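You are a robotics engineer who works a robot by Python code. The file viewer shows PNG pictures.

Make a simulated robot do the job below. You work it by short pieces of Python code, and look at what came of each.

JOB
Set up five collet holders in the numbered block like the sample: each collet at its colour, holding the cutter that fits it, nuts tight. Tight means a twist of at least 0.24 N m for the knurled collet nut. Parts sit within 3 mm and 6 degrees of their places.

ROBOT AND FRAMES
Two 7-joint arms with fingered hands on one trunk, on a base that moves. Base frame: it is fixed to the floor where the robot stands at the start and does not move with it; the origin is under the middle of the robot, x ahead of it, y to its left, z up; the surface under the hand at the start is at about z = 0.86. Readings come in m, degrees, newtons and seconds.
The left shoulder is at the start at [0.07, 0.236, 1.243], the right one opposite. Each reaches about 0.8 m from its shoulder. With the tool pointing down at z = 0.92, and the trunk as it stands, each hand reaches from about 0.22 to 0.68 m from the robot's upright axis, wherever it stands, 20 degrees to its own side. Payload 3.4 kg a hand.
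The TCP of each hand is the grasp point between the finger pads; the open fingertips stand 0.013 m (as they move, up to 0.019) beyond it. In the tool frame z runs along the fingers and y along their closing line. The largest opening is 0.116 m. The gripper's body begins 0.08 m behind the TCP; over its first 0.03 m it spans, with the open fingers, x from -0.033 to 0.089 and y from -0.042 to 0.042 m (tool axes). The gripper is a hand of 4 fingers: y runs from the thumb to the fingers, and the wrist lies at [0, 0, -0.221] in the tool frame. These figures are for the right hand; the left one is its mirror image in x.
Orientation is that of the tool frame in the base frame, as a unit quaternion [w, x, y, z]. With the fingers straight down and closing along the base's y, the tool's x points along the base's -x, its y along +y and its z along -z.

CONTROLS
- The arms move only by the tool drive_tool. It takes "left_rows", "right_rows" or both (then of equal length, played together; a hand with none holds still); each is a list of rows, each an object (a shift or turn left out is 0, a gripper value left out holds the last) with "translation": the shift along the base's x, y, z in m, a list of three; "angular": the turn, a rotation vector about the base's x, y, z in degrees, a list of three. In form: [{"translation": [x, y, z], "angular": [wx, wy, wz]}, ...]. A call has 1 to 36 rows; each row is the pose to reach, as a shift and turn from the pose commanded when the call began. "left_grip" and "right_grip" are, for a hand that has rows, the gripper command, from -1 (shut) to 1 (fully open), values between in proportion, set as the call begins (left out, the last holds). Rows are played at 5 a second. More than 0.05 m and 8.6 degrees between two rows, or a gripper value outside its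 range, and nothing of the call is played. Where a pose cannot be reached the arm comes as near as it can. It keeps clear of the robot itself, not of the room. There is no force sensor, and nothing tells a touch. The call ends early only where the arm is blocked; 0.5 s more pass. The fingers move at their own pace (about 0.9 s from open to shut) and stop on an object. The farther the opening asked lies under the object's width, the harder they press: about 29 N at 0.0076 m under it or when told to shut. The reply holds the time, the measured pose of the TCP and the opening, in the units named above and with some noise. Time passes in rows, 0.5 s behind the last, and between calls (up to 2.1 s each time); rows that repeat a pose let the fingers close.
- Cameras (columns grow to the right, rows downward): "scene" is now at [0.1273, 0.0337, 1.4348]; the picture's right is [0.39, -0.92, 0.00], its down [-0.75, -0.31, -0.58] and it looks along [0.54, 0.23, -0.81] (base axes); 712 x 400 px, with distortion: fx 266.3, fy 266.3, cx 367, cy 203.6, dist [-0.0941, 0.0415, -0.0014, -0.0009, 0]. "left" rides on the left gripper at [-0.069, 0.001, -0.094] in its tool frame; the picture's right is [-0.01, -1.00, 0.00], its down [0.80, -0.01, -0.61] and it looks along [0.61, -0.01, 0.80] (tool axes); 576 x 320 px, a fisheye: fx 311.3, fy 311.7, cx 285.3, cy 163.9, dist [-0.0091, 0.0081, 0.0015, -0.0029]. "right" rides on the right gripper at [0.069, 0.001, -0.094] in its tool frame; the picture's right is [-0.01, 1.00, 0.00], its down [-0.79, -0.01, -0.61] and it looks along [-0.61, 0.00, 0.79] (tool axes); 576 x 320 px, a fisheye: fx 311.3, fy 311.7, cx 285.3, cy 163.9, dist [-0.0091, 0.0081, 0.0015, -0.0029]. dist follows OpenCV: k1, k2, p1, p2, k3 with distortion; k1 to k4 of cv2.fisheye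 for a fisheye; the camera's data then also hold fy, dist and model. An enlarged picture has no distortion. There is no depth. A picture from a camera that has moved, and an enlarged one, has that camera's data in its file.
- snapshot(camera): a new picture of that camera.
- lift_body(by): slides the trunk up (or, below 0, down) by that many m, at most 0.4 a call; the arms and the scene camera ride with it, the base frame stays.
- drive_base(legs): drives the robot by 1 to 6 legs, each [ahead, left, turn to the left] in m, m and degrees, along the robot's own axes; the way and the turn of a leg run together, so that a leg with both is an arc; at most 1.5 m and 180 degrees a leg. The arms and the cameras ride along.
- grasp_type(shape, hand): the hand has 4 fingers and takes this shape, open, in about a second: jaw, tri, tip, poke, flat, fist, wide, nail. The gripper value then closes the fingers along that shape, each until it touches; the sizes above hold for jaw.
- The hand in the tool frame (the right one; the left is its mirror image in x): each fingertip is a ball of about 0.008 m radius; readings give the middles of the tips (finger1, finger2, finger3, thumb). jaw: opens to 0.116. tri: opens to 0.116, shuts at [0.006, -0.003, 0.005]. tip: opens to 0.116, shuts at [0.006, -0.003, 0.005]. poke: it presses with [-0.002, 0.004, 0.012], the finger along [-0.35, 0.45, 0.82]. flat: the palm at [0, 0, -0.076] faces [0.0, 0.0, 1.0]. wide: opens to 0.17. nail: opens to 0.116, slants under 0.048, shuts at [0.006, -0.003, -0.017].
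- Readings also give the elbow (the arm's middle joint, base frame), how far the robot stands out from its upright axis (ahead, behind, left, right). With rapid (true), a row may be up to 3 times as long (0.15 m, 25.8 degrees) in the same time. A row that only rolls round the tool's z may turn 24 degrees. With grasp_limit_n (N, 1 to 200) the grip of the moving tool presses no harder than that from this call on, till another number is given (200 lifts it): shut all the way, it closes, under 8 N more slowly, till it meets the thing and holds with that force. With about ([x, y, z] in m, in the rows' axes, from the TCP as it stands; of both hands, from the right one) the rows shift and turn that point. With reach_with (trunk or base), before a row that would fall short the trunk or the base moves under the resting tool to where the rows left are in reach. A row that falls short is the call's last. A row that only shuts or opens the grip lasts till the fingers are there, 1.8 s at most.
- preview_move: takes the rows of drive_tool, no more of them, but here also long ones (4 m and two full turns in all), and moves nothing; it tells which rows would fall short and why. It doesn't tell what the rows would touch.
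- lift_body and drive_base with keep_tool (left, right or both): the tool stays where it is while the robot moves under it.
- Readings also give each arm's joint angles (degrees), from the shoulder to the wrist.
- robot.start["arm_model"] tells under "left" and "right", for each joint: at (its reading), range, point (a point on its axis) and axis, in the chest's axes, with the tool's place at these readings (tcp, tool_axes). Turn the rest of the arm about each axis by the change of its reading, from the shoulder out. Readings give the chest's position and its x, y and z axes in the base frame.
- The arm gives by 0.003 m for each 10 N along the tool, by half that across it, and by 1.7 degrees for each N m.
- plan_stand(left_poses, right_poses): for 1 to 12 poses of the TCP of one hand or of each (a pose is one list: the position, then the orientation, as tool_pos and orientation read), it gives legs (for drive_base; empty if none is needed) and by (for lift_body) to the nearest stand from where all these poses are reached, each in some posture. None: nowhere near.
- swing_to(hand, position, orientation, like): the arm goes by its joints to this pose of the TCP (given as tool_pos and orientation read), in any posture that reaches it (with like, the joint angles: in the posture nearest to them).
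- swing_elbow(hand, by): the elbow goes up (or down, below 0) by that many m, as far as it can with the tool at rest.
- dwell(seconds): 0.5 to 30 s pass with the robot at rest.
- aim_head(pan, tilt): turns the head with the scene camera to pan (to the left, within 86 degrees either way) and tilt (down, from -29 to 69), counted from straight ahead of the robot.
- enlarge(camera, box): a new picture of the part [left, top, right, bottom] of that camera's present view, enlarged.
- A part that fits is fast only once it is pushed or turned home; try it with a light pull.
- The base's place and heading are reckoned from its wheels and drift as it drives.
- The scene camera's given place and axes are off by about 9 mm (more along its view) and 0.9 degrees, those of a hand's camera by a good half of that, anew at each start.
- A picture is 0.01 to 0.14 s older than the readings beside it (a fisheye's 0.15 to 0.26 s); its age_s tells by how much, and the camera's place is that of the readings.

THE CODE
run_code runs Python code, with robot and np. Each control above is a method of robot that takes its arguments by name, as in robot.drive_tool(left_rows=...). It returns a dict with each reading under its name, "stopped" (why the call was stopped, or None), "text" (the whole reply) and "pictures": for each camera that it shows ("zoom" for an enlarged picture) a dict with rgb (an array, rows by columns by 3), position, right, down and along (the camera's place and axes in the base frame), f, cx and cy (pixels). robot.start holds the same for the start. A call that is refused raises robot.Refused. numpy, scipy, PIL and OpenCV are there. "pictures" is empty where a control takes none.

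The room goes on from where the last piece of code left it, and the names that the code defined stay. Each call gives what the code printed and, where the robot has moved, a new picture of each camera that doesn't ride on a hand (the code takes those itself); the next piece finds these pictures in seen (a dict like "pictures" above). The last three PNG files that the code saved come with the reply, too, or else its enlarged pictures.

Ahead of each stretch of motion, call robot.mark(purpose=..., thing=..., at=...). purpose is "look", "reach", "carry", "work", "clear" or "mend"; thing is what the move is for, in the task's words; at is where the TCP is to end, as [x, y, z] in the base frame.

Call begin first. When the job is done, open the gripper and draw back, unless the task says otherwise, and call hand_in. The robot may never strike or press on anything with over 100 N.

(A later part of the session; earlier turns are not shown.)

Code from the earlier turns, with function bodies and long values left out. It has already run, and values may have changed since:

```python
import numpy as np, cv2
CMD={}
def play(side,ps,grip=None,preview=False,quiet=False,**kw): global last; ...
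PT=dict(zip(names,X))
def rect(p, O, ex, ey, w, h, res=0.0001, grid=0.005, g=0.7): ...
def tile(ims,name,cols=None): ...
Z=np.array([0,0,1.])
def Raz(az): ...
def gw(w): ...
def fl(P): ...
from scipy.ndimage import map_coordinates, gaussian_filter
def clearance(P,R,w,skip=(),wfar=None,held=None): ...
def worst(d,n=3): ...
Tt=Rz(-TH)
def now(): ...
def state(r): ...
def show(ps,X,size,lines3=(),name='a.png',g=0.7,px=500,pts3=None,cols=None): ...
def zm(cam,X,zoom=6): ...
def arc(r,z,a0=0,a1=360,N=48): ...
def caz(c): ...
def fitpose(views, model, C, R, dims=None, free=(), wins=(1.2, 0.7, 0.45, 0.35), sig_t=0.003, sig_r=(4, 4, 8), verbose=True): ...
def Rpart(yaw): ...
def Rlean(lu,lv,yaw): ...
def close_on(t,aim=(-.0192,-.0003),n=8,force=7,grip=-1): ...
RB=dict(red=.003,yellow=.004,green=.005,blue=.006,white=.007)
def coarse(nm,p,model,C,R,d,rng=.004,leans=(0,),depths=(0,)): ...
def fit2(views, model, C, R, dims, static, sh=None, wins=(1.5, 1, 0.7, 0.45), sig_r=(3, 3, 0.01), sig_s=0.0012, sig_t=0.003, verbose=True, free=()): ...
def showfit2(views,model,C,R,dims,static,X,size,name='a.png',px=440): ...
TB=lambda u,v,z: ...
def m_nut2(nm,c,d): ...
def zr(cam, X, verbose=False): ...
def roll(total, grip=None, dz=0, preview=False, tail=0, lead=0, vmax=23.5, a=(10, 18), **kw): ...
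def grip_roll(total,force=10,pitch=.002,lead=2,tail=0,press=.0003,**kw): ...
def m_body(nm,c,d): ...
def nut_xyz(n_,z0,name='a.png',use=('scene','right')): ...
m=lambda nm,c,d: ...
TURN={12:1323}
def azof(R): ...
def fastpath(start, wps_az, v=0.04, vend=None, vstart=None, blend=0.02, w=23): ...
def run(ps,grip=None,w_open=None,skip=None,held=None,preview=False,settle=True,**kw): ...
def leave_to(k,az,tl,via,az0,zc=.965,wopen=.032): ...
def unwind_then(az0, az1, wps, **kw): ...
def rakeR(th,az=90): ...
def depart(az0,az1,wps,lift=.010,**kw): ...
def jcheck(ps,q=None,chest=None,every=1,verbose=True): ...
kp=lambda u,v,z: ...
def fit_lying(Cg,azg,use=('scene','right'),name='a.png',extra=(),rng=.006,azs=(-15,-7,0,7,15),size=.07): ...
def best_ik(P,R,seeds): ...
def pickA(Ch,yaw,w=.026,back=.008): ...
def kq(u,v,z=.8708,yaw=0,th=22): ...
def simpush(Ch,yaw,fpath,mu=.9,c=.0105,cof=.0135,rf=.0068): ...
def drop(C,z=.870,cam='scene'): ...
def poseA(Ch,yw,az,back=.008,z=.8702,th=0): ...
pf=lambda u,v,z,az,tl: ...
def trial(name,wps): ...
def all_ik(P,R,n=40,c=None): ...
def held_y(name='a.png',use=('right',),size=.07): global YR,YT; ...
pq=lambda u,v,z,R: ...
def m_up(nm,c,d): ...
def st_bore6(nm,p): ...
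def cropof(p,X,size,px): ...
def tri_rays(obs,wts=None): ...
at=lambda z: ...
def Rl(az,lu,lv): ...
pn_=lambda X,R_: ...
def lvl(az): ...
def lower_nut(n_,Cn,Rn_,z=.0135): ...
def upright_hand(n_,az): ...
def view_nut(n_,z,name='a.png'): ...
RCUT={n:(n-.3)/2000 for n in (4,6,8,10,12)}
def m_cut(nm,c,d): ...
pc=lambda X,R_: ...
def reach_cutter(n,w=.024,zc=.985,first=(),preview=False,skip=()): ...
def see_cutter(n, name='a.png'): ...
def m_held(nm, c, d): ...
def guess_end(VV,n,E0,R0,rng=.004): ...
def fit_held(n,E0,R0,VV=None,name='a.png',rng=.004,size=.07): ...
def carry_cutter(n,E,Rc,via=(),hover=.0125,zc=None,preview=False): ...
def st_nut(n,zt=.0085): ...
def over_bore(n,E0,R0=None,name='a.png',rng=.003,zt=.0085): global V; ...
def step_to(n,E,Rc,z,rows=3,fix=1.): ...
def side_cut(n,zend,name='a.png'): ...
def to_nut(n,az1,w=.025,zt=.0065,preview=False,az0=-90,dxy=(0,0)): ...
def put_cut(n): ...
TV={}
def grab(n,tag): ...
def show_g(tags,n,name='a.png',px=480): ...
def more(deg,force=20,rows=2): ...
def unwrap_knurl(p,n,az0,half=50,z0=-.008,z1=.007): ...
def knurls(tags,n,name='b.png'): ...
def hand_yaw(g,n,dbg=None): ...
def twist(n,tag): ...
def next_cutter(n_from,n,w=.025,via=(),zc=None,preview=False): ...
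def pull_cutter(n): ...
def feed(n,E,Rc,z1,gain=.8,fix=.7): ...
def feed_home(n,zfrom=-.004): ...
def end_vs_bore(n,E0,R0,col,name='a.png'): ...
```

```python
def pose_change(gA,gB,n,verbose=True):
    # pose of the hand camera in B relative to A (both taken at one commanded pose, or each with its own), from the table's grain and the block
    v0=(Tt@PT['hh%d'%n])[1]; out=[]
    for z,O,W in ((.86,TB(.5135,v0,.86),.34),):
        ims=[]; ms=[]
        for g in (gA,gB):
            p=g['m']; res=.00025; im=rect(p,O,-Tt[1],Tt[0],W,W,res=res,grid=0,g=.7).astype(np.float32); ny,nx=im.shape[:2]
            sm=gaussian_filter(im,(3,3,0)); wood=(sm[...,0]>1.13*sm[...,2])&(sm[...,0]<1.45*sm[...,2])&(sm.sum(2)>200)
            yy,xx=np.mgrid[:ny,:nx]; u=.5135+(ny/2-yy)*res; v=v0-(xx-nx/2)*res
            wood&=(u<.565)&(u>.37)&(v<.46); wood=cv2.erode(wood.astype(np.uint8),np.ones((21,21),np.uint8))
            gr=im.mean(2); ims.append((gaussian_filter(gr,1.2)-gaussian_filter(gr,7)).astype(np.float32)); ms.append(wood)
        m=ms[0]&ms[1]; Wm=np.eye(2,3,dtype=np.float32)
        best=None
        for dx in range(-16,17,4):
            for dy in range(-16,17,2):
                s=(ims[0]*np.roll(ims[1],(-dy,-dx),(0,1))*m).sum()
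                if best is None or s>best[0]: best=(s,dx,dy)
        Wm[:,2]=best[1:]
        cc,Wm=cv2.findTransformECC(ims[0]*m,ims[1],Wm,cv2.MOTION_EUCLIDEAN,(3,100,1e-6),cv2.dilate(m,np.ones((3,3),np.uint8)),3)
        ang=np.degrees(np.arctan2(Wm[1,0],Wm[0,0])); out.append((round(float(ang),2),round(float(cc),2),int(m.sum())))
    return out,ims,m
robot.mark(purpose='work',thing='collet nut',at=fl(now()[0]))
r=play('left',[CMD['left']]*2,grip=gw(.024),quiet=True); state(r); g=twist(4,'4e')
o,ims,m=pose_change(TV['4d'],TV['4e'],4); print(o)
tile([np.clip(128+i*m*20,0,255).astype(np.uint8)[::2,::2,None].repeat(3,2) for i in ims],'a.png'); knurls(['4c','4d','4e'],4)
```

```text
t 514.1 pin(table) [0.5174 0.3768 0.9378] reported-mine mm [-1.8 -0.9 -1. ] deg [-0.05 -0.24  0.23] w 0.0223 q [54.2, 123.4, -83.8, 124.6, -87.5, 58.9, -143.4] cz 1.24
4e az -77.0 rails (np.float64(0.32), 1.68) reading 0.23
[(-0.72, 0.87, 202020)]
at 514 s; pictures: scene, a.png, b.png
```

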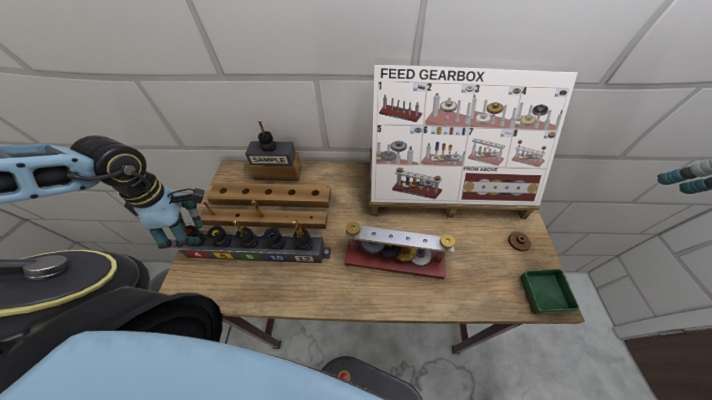

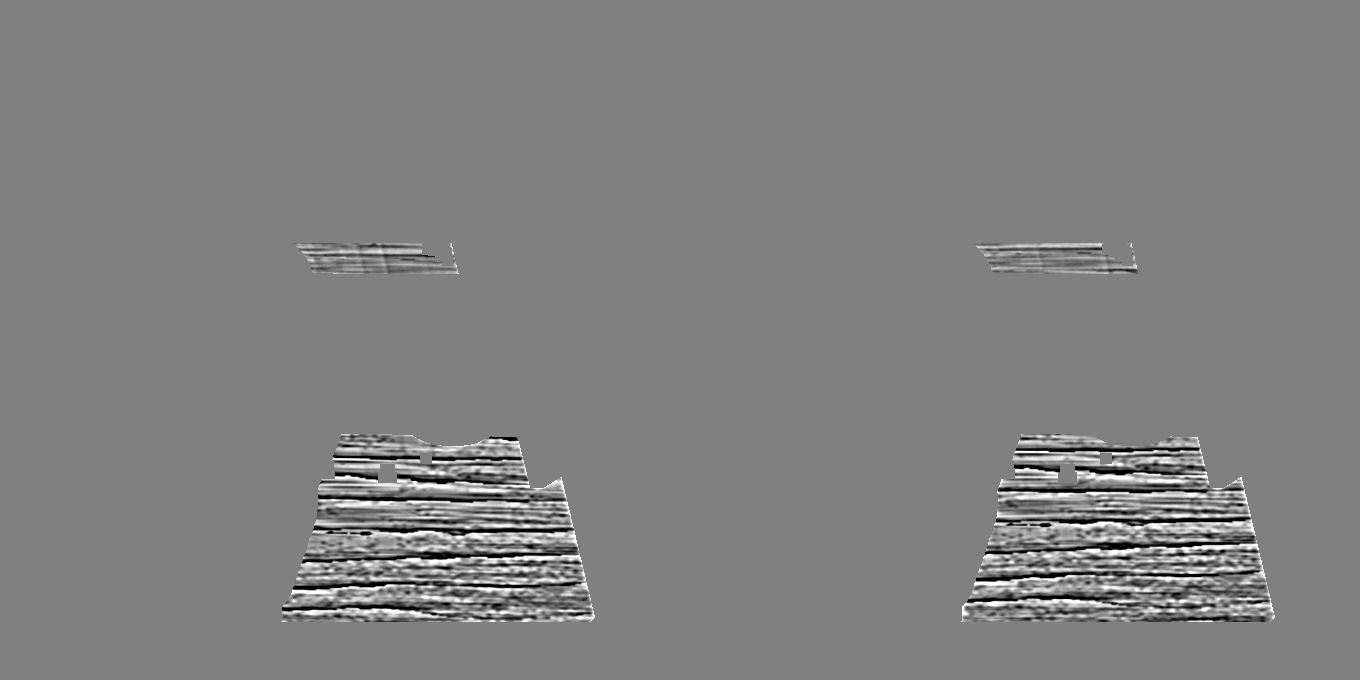

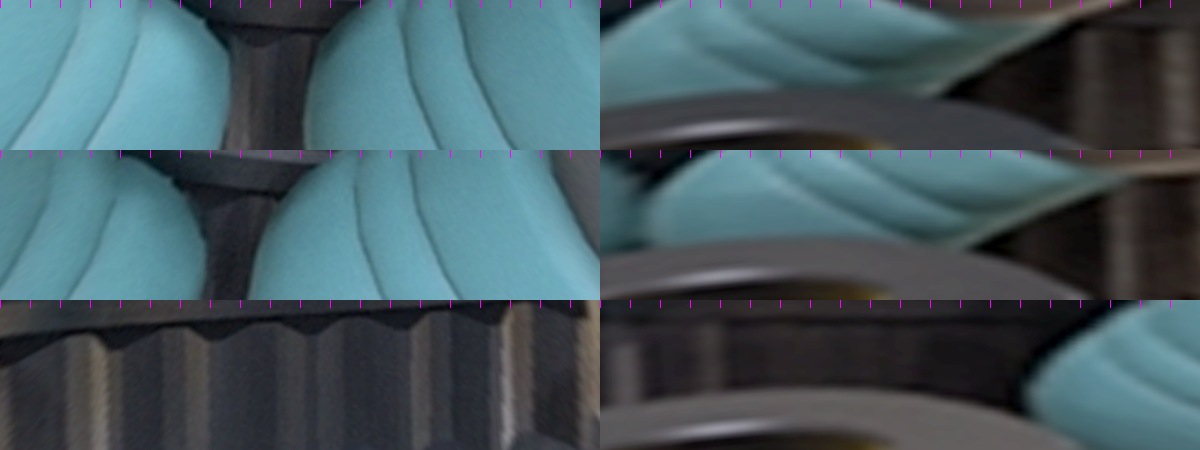

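```python
r=grip_roll(13,force=29,pitch=.0015,lead=3,tail=1,press=0.0,vmax=7,a=(6,7)); print(r['left_fingertips']); TURN[4]+=13
g=twist(4,'4f'); print(pose_change(TV['4f'],TV['4e'],4)[0]); knurls(['4d','4e','4f'],4); show_g(['4f'],4,px=520)
```

```text
t 516.5 pin(table) [0.5132 0.3762 0.9378] reported-mine mm [ 3.1  0.9 -2.6] deg [-0.08  0.01  0.59] w 0.0068 q [55.5, 123.0, -84.4, 124.2, -87.7, 59.9, -156.2] cz 1.24
[[-0.0195, 0.01, 0.0028], [0.0191, 0.0053, 0.0019], [0.0197, -0.0112, 0.0034], [-0.0224, 0.0026, -0.0032]]
4f az -90.0 rails (np.float64(1.1), 1.4) reading 0.59
[(-0.8, 0.96, 164181)]
at 517 s; pictures: scene, b.png, a.png
```

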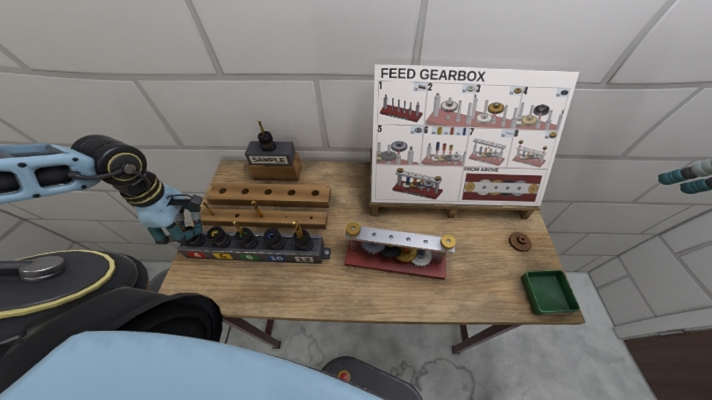

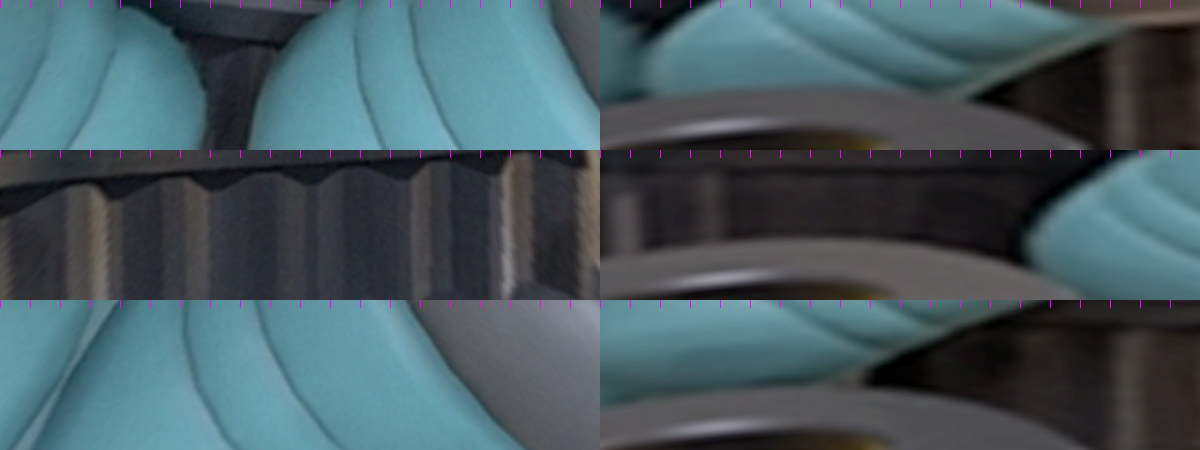

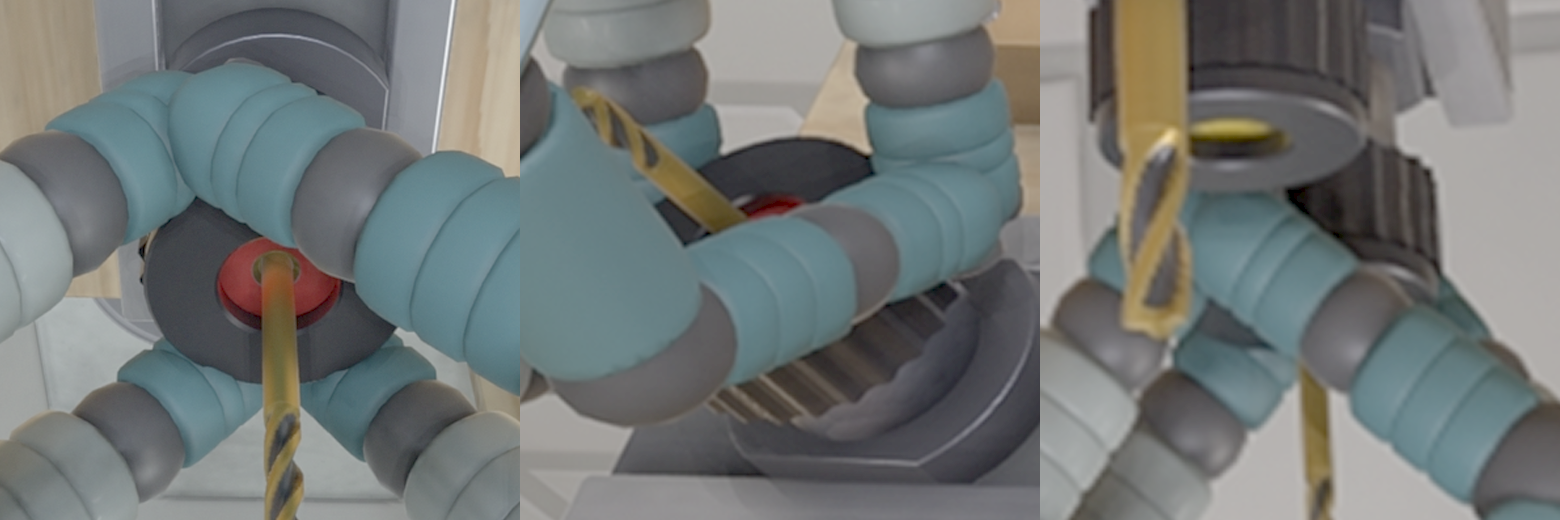

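```python
r=next_cutter(4,6,w=.024); t=see_cutter(6)
side_cut(4,-.0248,'b.png')
```

```text
12 [('c6', 8.6), ('c4', 15.3), ('strip', 17.3), ('block', 20.5)]
margins [112.  19.  63.  18.  76.  39.   9.] err [0. 0.] q end [  52.  106.  -79.  102.  -85.   63. -162.]
t 520.2 pin(table) [0.5991 0.3959 0.911 ] reported-mine mm [-0.8 -0.5 -0.9] deg [-0.14 -0.09  0.25] w 0.0237 q [49.2, 106.1, -76.8, 102.4, -84.4, 61.7, -162.0] cz 1.2401
seen-map [ 1.   -1.08  0.  ] in tool [-20.48   1.3    5.  ]
at 520 s; pictures: scene, a.png, b.png
```

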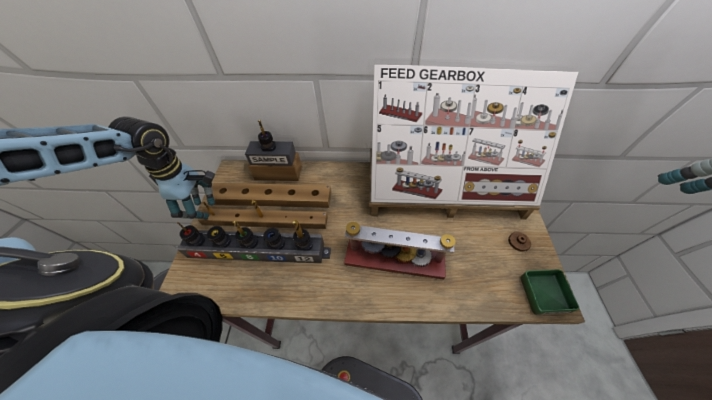

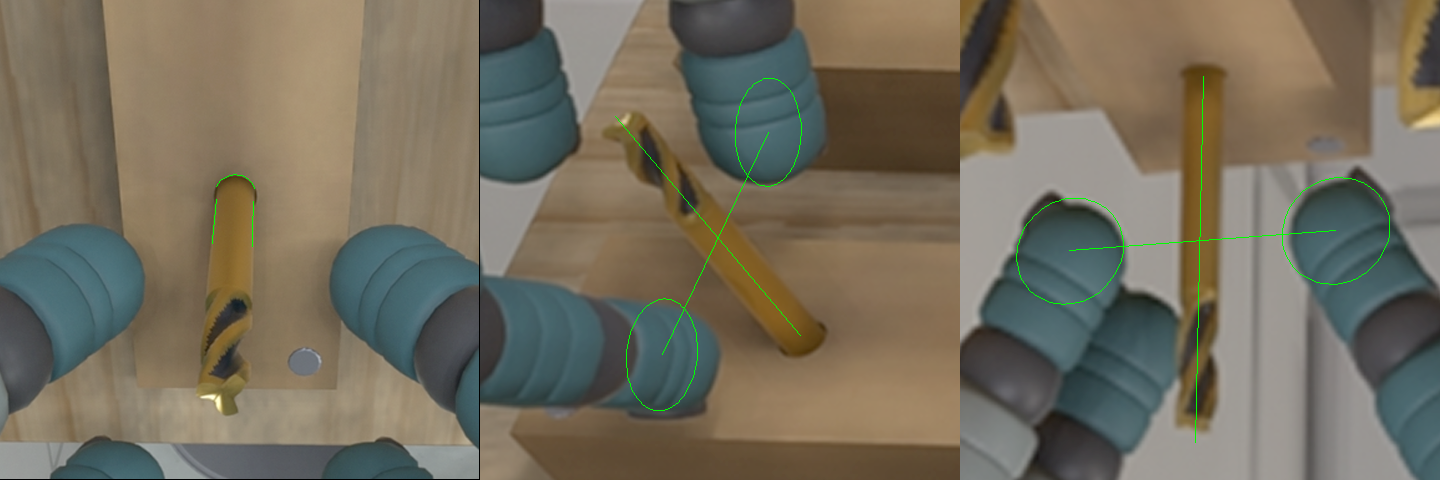

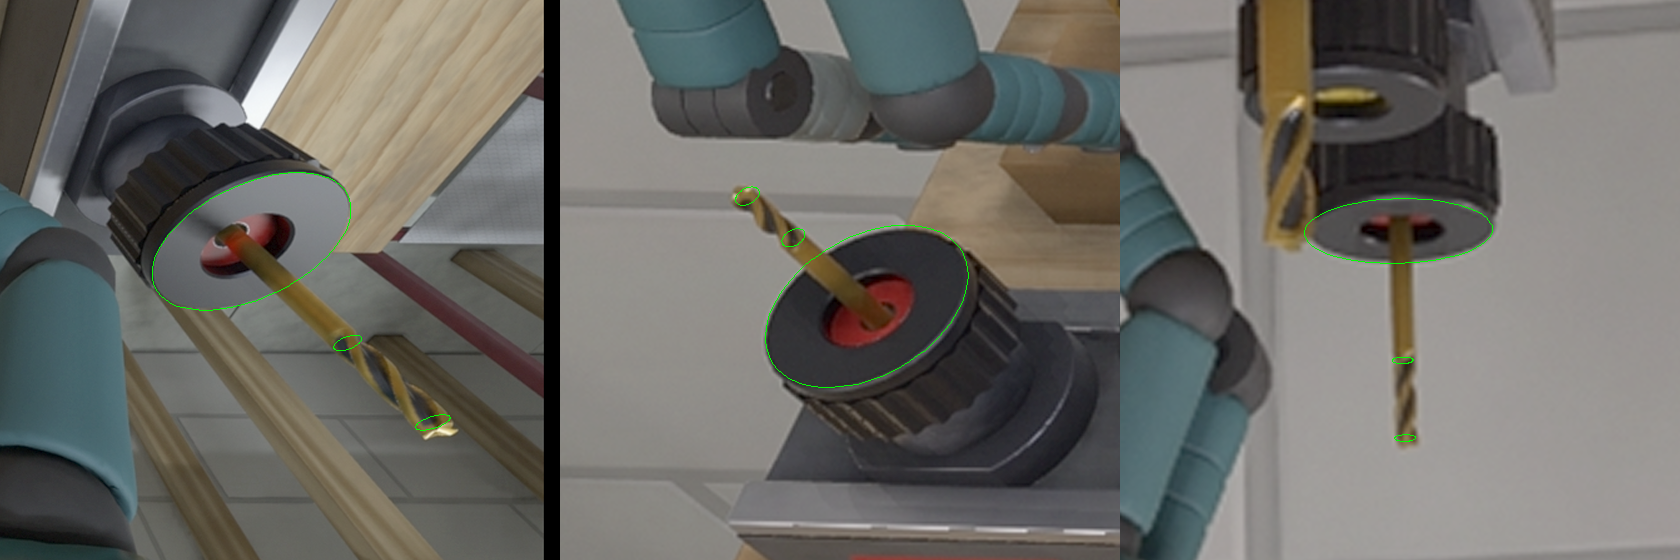

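```python
r=close_on((-.0201,.0014),aim=(-.0192,.0007),n=9,force=5); print(r['left_fingertips'])
t=see_cutter(6,'b.png'); tp=np.array(r['left_fingertips'])
assert abs(tp[0,0]-tp[3,0])<.003 and abs(t[0]+.0192)<.0012
E,Rc=pull_cutter(6)
```

```text
closed t 522.0 near gap 1.4 far gap -3.3 mid [-0.019   0.0024  0.0049]
[[-0.0186, 0.0111, 0.0048], [0.0187, 0.0065, 0.0047], [0.0194, -0.0062, 0.0041], [-0.0194, -0.0063, 0.0051]]
seen-map [ 1.85 -0.91  0.  ] in tool [-19.41   1.44   5.  ]
t 525.1 pin(table) [0.5998 0.395  1.009 ] reported-mine mm [-1.2 -0.7 -0.8] deg [-0.1  -0.19  0.26] w 0.0002 q [54.6, 112.7, -66.1, 106.2, -79.7, 77.2, -162.9] cz 1.2376
[[-0.0186, 0.0111, 0.0048], [0.0187, 0.0065, 0.0047], [0.0194, -0.0062, 0.0041], [-0.0194, -0.0063, 0.0051]]
coarse [ 0.2  1.4 -1.1] [0.46, 0.46]
fit [('s0', '24/24'), ('s1', '24/24'), ('s2', '14/14'), ('r0', '24/24'), ('r1', '24/24'), ('r2', '14/14')] {}
end (table) [0.5995 0.3949 0.962 ] lean [ 0.81 -0.69] in tool [-18.9   -0.03  51.96]
at 525 s; pictures: scene, b.png, a.png
```

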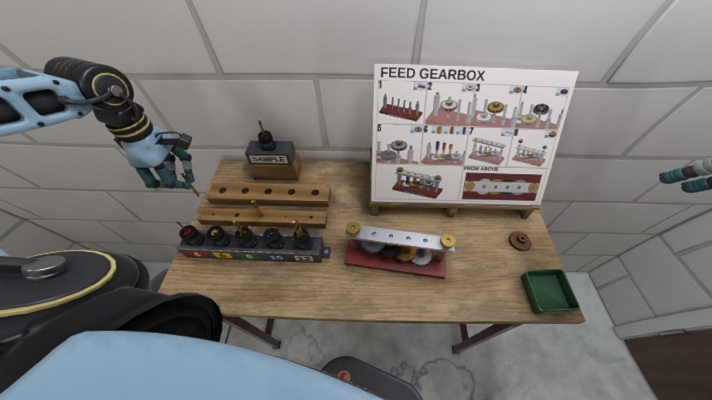

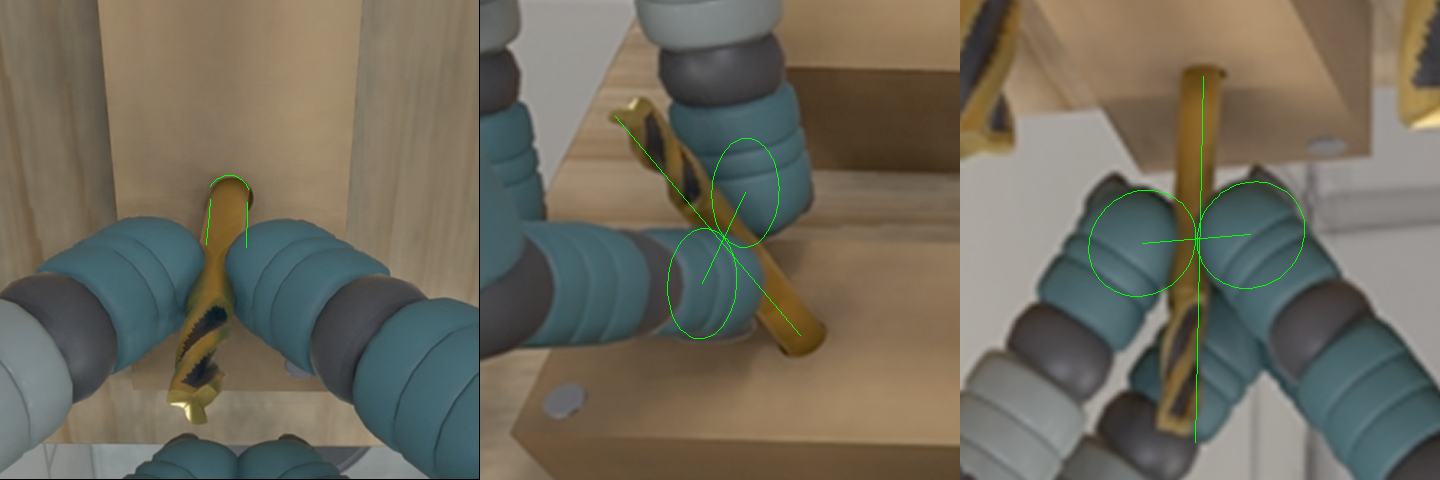

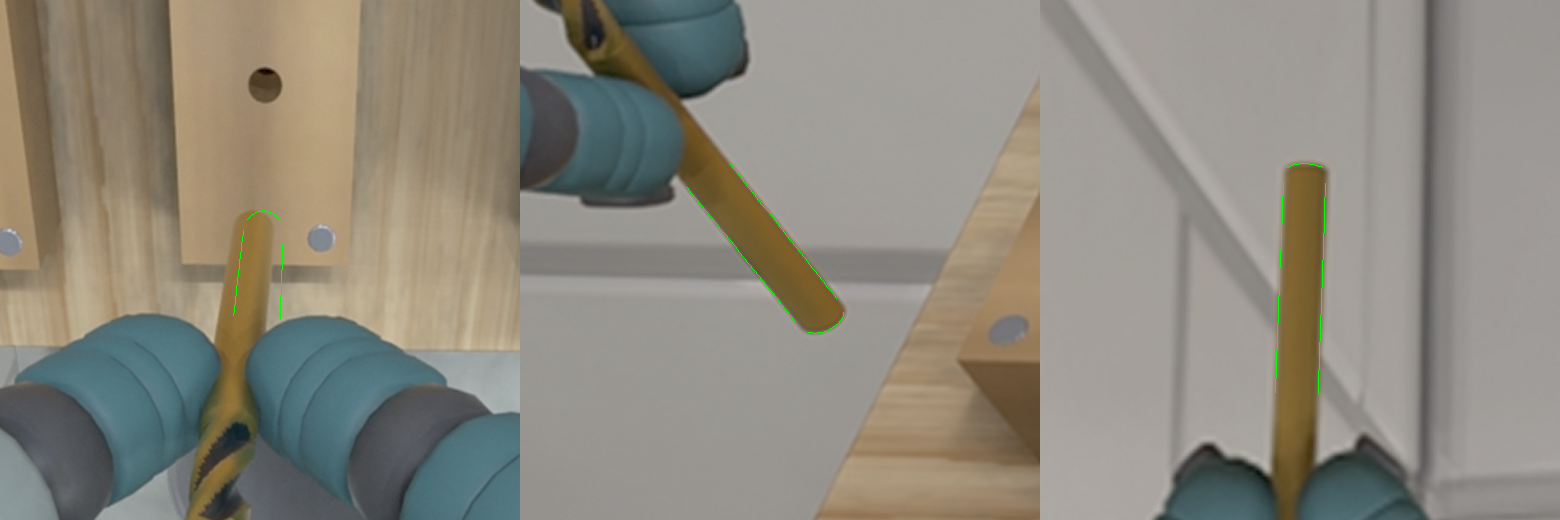

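```python
E0=carry_cutter(6,E,Rlean(1.4,-.4,0),via=[TB(.555,.338,.965)]); E,Rc=over_bore(6,E0)
```

```text
8 [('N6', 3.8), ('K6', 8.2), ('Hhole6', 12.2), ('c4', 21.2)]
margins [113.  20.  75.  12.  82.  38.  10.] err [0. 0.] q end [  56.  126.  -72.  132.  -82.   68. -151.]
t 527.6 pin(table) [0.5125 0.3319 0.9966] reported-mine mm [-1.7 -1.6 -1.5] deg [-0.23  0.11  0.27] w 0.0002 q [57.8, 126.6, -73.9, 133.0, -83.1, 68.1, -150.2] cz 1.2408
[[-0.0186, 0.0111, 0.0048], [0.0187, 0.0065, 0.0047], [0.0194, -0.0062, 0.0041], [-0.0191, -0.0076, 0.0054]]
coarse [ 0.  -1.   0.6] [0.32, 0.32]
static cams: end-H [ 0.6  -0.14 12.43] lean [-1.79 -1.45]
fit l0:24/24 l1:16/24 l2:7/14 ls0:0/14 ls1:0/14 ls2:0/20 ls3:7/12 ls4:3/12 s0:14/24 s1:20/24 s2:6/14 ss0:14/14 ss1:13/14 ss2:16/20 ss3:11/12 ss4:10/12 r0:11/24 r1:24/24 r2:14/14 rs0:13/14 rs1:14/14 rs2:10/20 | shifts [[-1.42, 2.47, -1.38], [0.35, -0.25, 0.07], [0.33, -0.22, -0.45]] {}
all cams:    end-H [ 0.77 -0.71 12.03] lean [-1.43 -0.85]
at 528 s; pictures: scene, a.png
```

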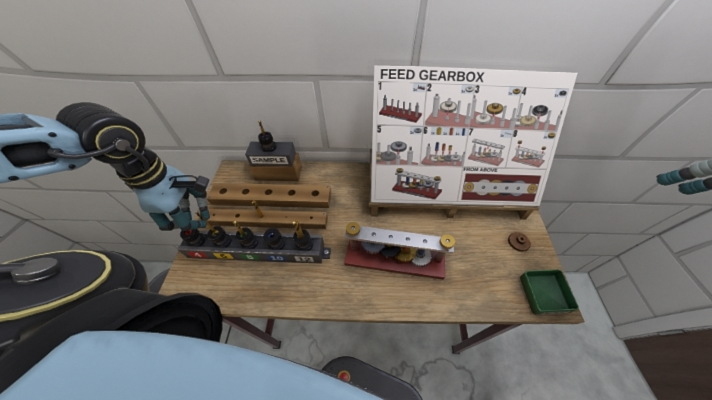

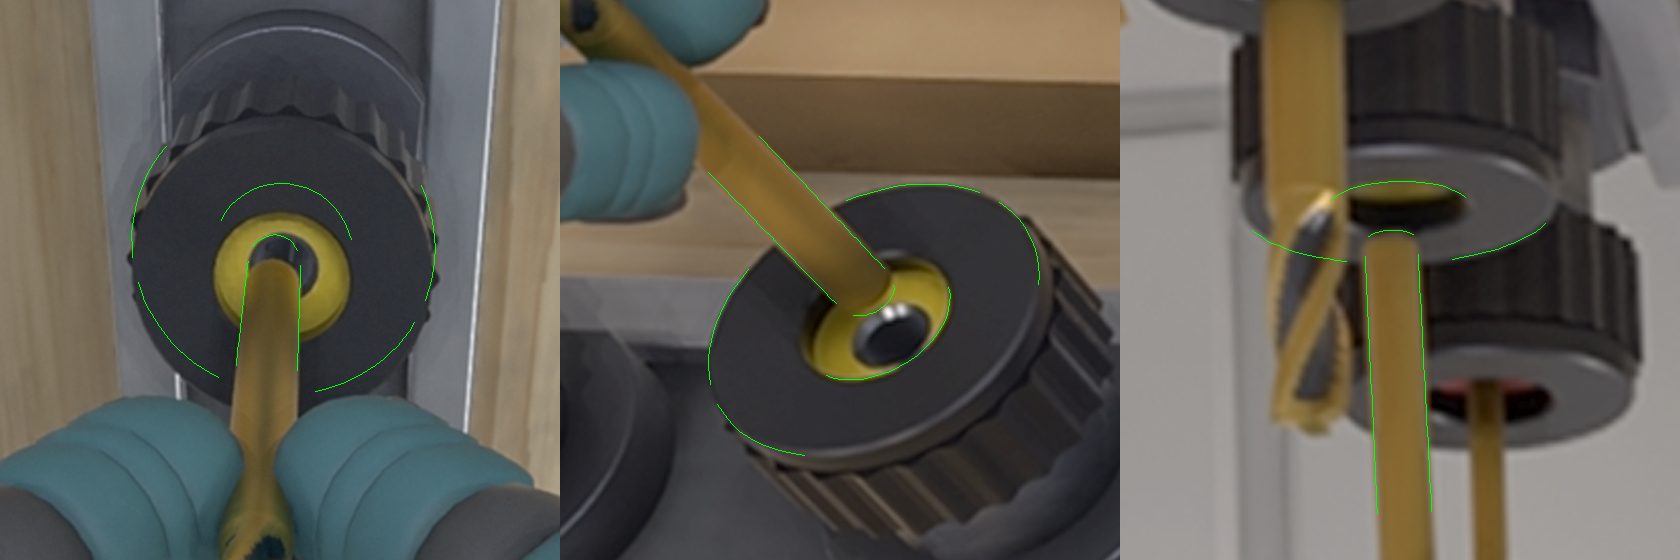

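```python
X=E0+Z*.004; VV=[('left',zm('left',X,2.6)),('scene',zr('scene',X)),('right',zr('right',X))]; d={'r':RCUT[6]}; st=st_nut(6)
Ei=PT['hh6']+Tt.T@np.array([.0009,-.0002,.0127])
E,Rc,V,sh=fit2(VV,m_held,Ei,Rlean(-1,-1,0),d,st,sh=Tt.T@np.array([-.0013,0,-.001]),wins=(.9,.6,.45),sig_r=(2,2,.01))
print(np.round(Tt@(E-PT['hh6'])*1000,2),np.round(np.degrees((Tt@Rc[:,2])[:2]),2)); showfit2(V,m_held,E,Rc,d,st,X,.06,'b.png',px=500)
assert np.linalg.norm(E-Ei)<.0012
E0,R0=step_to(6,E,Rc,.0068,fix=.7); end_vs_bore(6,E0,R0,'yellow')
```

```text
fit l0:6/24 l1:18/24 l2:11/14 ls0:11/14 ls1:7/14 ls2:20/20 ls3:3/12 ls4:5/12 s0:21/24 s1:11/24 s2:8/14 ss0:14/14 ss1:13/14 ss2:16/20 ss3:11/12 ss4:10/12 r0:21/24 r1:21/24 r2:13/14 rs0:13/14 rs1:14/14 rs2:11/20 | shifts [[-1.61, -0.28, -2.13], [0.35, -0.27, 0.07], [0.24, -0.18, -0.42]] {}
[ 0.84 -1.26 12.25] [-1.96 -0.11]
t 528.6 pin(table) [0.5128 0.3332 0.9912] reported-mine mm [-1.3 -1.2 -1. ] deg [-0.21 -0.15  0.18] w 0.0002 q [58.5, 125.4, -74.8, 131.9, -83.3, 69.2, -150.4] cz 1.24
left end-bore (u,v) mm [ 0.12 -2.11]  per mm of height [-0.03 -0.36]
scene end-bore (u,v) mm [0.55 1.51]  per mm of height [-0.56 -0.68]
at 529 s; pictures: scene, b.png, a.png
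```

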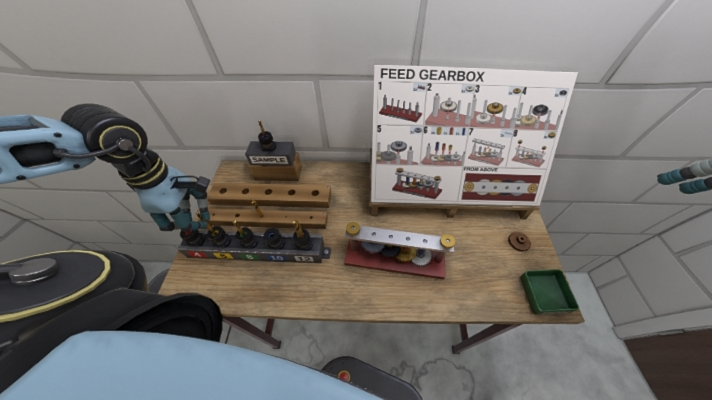

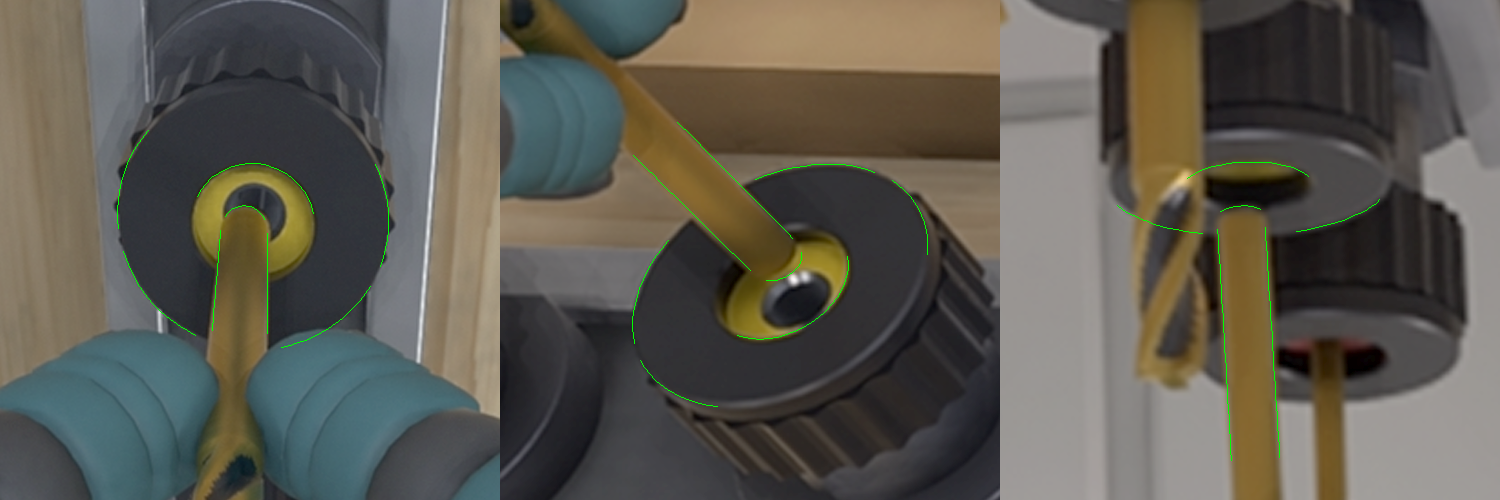

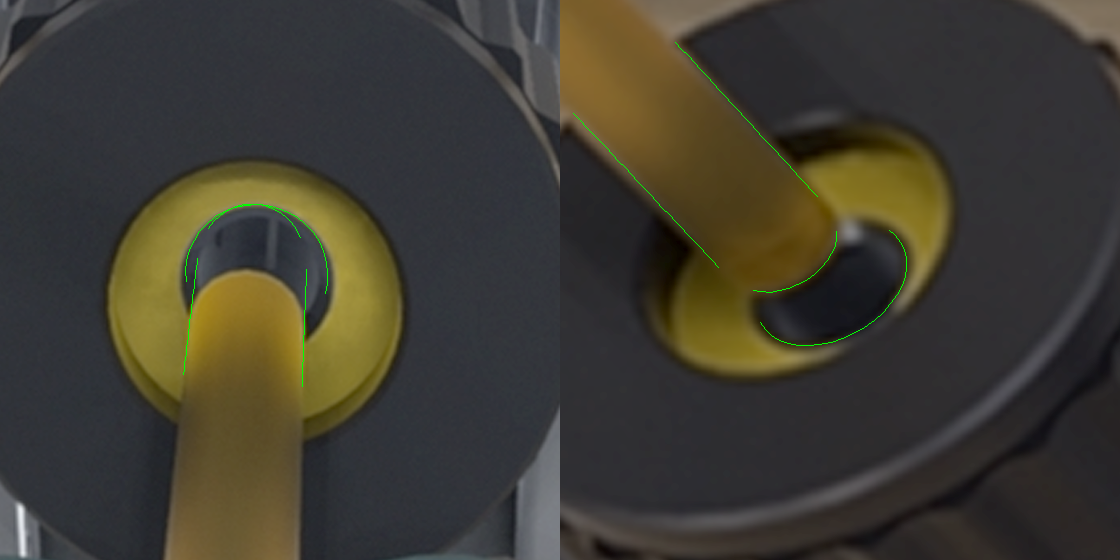

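```python
P,R=now(); dP=Tt.T@np.array([-.0003,-.00115,-.0005]); r=run([(P+dP,R)],settle=False); E0=E0-Z*.0005
def view_end(n,E0,col,name='a.png'):
    T_=PT['hh%d'%n]; B0=T_+Z*.0043; ims=[]
    for nm,p in (('left',zm('left',B0,4)),('scene',zr('scene',B0))):
        mb=lambda nm,c,d_:[arc(RB[col],0,caz(c)-100,caz(c)+100,24)]
        B,_=coarse(nm,p,mb,B0,Rpart(0),{},rng=.002,depths=(0,)); B,_,_=fitpose([(nm,p)],mb,B,Rpart(0),{},wins=(.4,.3),sig_r=(.01,.01,.01),sig_t=.0003,verbose=False)
        c=p['position']; Ee=B+Z*(E0-B0)[2]
        ims+=show([p],B,.024,[B+mb(nm,c-B,{})[0][0]]+[Ee+x for x,_ in m_held(nm,c-Ee,{'r':RCUT[n],'top':.012})],None,px=600)
    tile(ims,name)
view_end(6,E0,'yellow')
```

```text
t 529.2 pin(table) [0.5125 0.3321 0.9907] reported-mine mm [-0.1 -2.  -1.7] deg [-0.25 -0.36  0.11] w 0.0002 q [58.4, 125.2, -74.8, 132.0, -83.5, 69.1, -150.1] cz 1.24
at 529 s; pictures: scene, a.png
```

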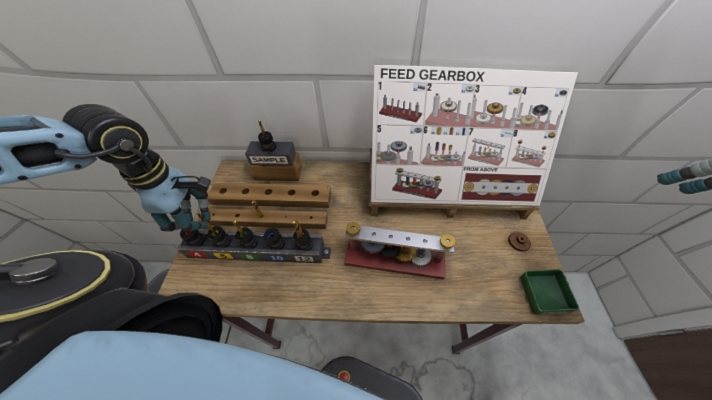

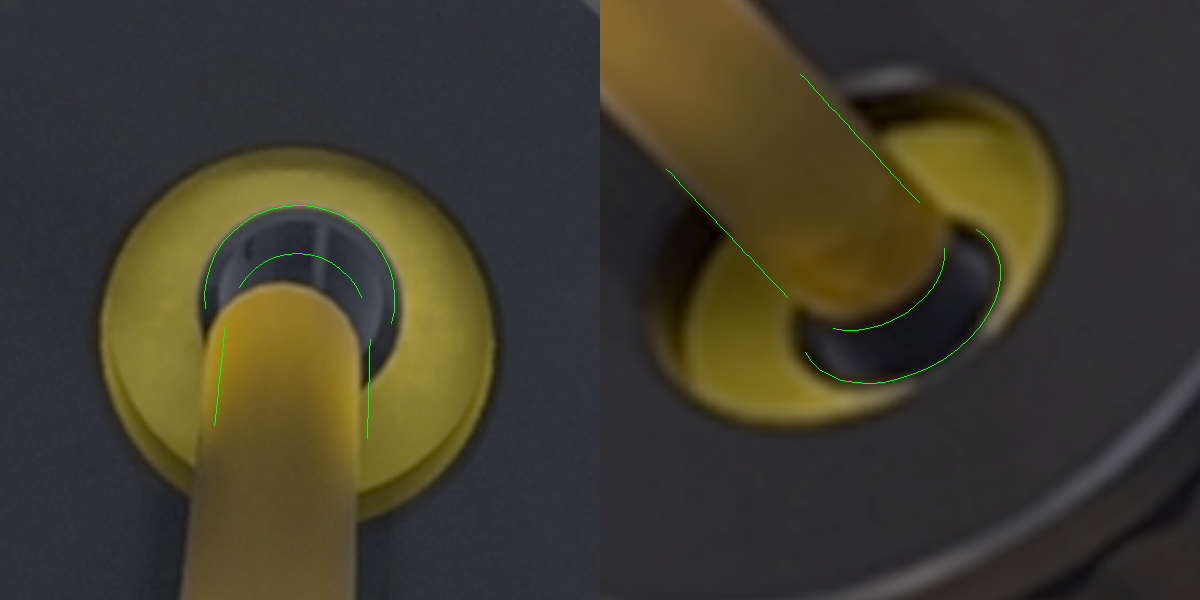

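```python
view_end(6,E0,'yellow')
```

```text
at 529 s; pictures: a.png
```

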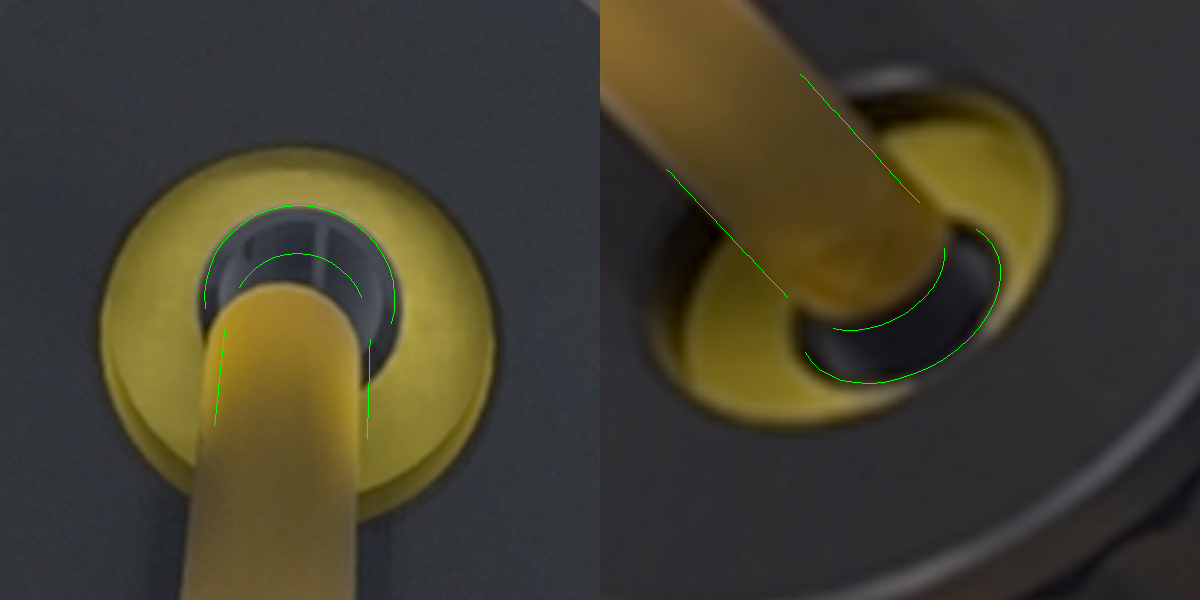

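```python
P,R=now(); dl=Tt.T@np.array([-.0005,-.0004,0]); z0=(E0-PT['hh6'])[2]; print(z0)
robot.mark(purpose='work',thing='6 mm cutter',at=fl(P-Z*(z0+.025)))
r=run([(P+dl+Z*(z_-z0),R) for z_ in (.0058,.0048,.0034,.0015,-.001,-.004,-.004)],settle=False); print(r['left_fingertips']); side_cut(6,-.004)
```

```text
0.006300000000000083
t 530.7 pin(table) [0.512  0.3317 0.9804] reported-mine mm [-0.2 -0.4 -0.5] deg [-0.16 -0.25  0.12] w 0.0002 q [57.6, 124.5, -76.1, 132.0, -84.9, 67.4, -149.5] cz 1.24
[[-0.0186, 0.0111, 0.0048], [0.0187, 0.0065, 0.0047], [0.0194, -0.0062, 0.0041], [-0.0191, -0.0076, 0.0054]]
at 531 s; pictures: scene, a.png
```

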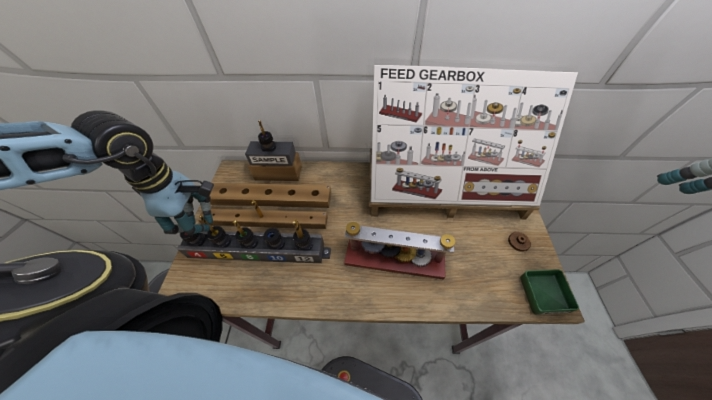

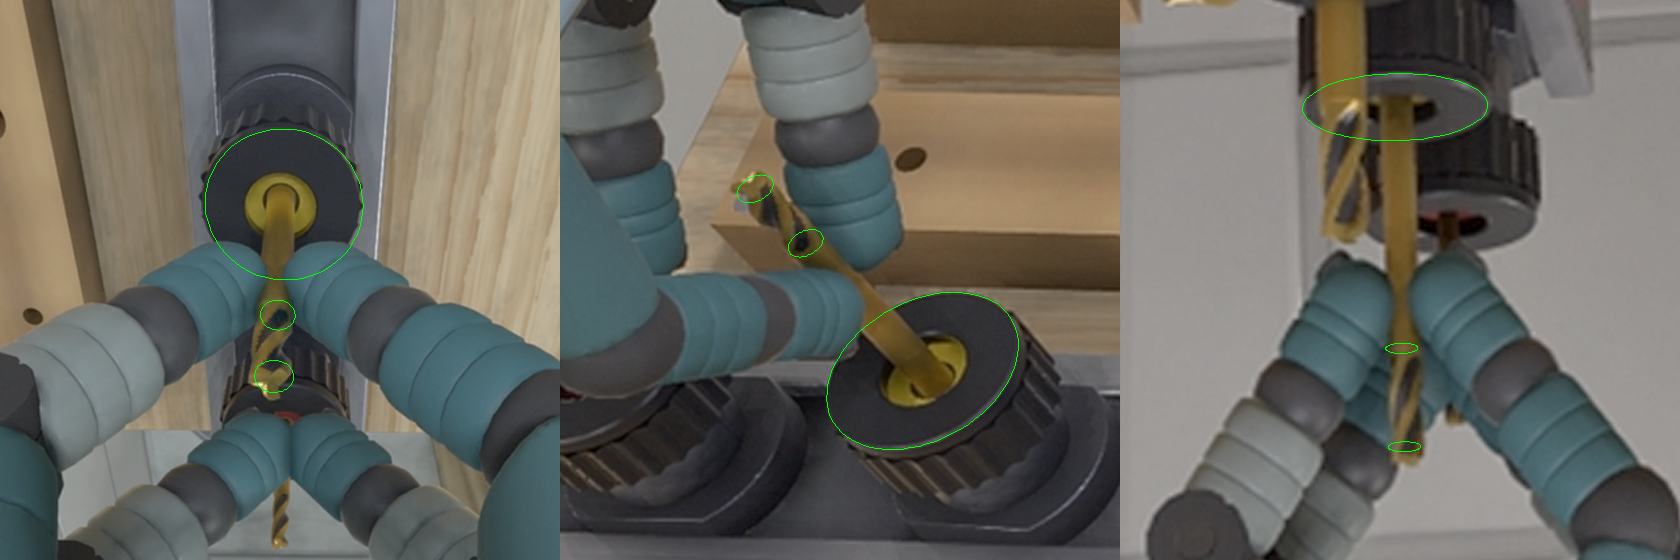

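```python
P,R=now(); r=run([(P+Z*(z_+.004),R) for z_ in (-.008,-.013,-.018,-.022,-.025,-.0265,-.0265)],settle=False); print(r['left_fingertips']); side_cut(6,-.024)
put_cut(6); T_=PT['hh6']
for a_ in (-30,-35,-40,-45,-50,-120,-130,-135,-140): print(a_,[worst(clearance(T_+Z*.0065,Raz(a_),w_,skip=['N6','K6','Hhole6','c6']),1)[0] for w_ in (.012,.024)])
```

```text
t 532.3 pin(table) [0.512  0.3317 0.9579] reported-mine mm [ 0.1 -0.2  1.7] deg [-0.22 -0.33  0.15] w 0.0002 q [55.8, 122.5, -79.1, 131.1, -87.8, 63.6, -148.4] cz 1.2401
[[-0.0186, 0.0111, 0.0048], [0.0187, 0.0065, 0.0047], [0.0194, -0.0062, 0.0041], [-0.0191, -0.0076, 0.0054]]
-30 [('c8', 1.5), ('c8', -1.7)]
-35 [('c8', 2.8), ('c8', 0.6)]
-40 [('N4', 5.0), ('N4', 2.6)]
-45 [('N4', 5.8), ('N4', 4.0)]
-50 [('N4', 7.0), ('N4', 5.5)]
-120 [('N4', 10.3), ('N4', 9.5)]
-130 [('N4', 6.9), ('N4', 5.4)]
-135 [('N4', 5.7), ('N4', 3.8)]
-140 [('N4', 4.9), ('N4', 2.5)]
at 532 s; pictures: scene, a.png
```

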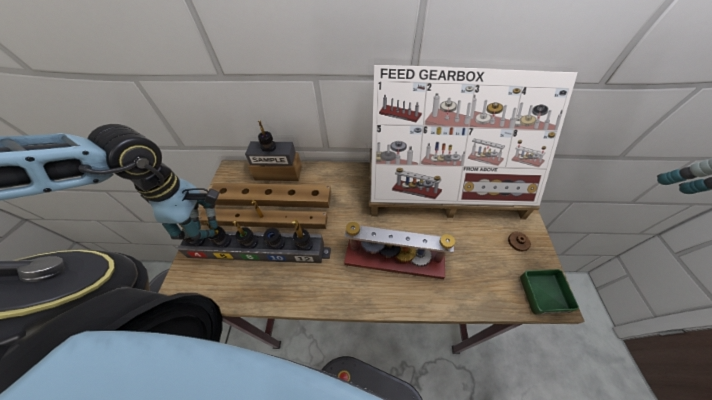

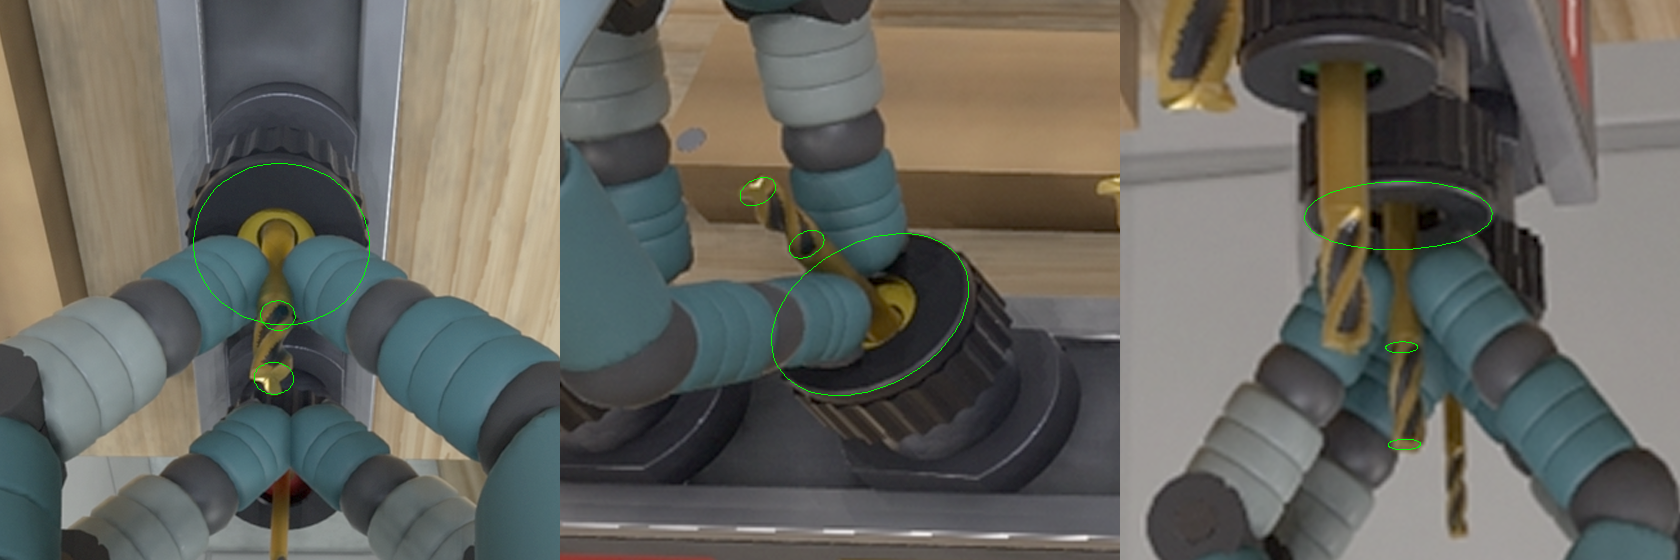

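```python
r=to_nut(6,-43,w=.023,zt=.007,dxy=(-.0005,.0007))
robot.mark(purpose='work',thing='collet nut',at=fl(now()[0]))
r=grip_roll(71,force=14,pitch=.0015,lead=2,press=0.0,vmax=20,a=(10,18)); TURN[6]+=71
r=roll(-71,grip=gw(.023),lead=1,tail=1,vmax=20); print(r['left_fingertips'])
r=grip_roll(71,force=14,pitch=.0015,lead=2,tail=1,press=0.0,vmax=20,a=(10,18)); TURN[6]+=71; print(r['left_fingertips'])
g=twist(6,'6a'); show_g(['6a'],6,px=520)
```

```text
8 [('N4', 3.1), ('N8', 4.6), ('c8', 7.2), ('c4', 7.5)]
margins [114.  25.  67.  12.  72.  49.  23.] err [0. 0.] q end [ 54. 117. -80. 131. -92.  63. -96.]
t 534.4 pin(table) [0.5268 0.3196 0.9391] reported-mine mm [-0.6 -1.3 -1.7] deg [-0.09  0.04  0.09] w 0.0237 q [53.3, 118.2, -79.1, 132.0, -92.4, 62.3, -95.1] cz 1.2383
t 536.7 pin(table) [0.5055 0.3149 0.9388] reported-mine mm [-1.5 -0.6 -2.1] deg [-0.32 -0.12  0.12] w 0.0133 q [52.2, 118.3, -78.8, 131.8, -92.0, 61.2, -166.5] cz 1.2394
t 539.4 pin(table) [0.5268 0.3196 0.9388] reported-mine mm [-0.2 -0.  -2.4] deg [-0.18  0.17  0.17] w 0.0226 q [53.8, 118.0, -80.1, 131.9, -92.8, 62.1, -95.0] cz 1.2392
[[-0.0196, 0.0183, 0.004], [0.0192, 0.0138, 0.0034], [0.0192, -0.0127, 0.003], [-0.0188, -0.0169, 0.0027]]
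t 541.4 pin(table) [0.5055 0.3149 0.9385] reported-mine mm [ 1.3  0.8 -3. ] deg [-0.14 -0.2   0.19] w 0.0153 q [51.4, 118.7, -78.0, 132.0, -91.7, 60.9, -166.4] cz 1.2374
[[-0.0186, 0.0167, 0.0042], [0.0192, 0.0025, 0.0027], [0.0192, -0.0092, 0.0023], [-0.0195, -0.0152, 0.0025]]
6a az -114.0 rails (np.float64(0.9), 3.39) reading 0.19
at 541 s; pictures: scene, a.png
```

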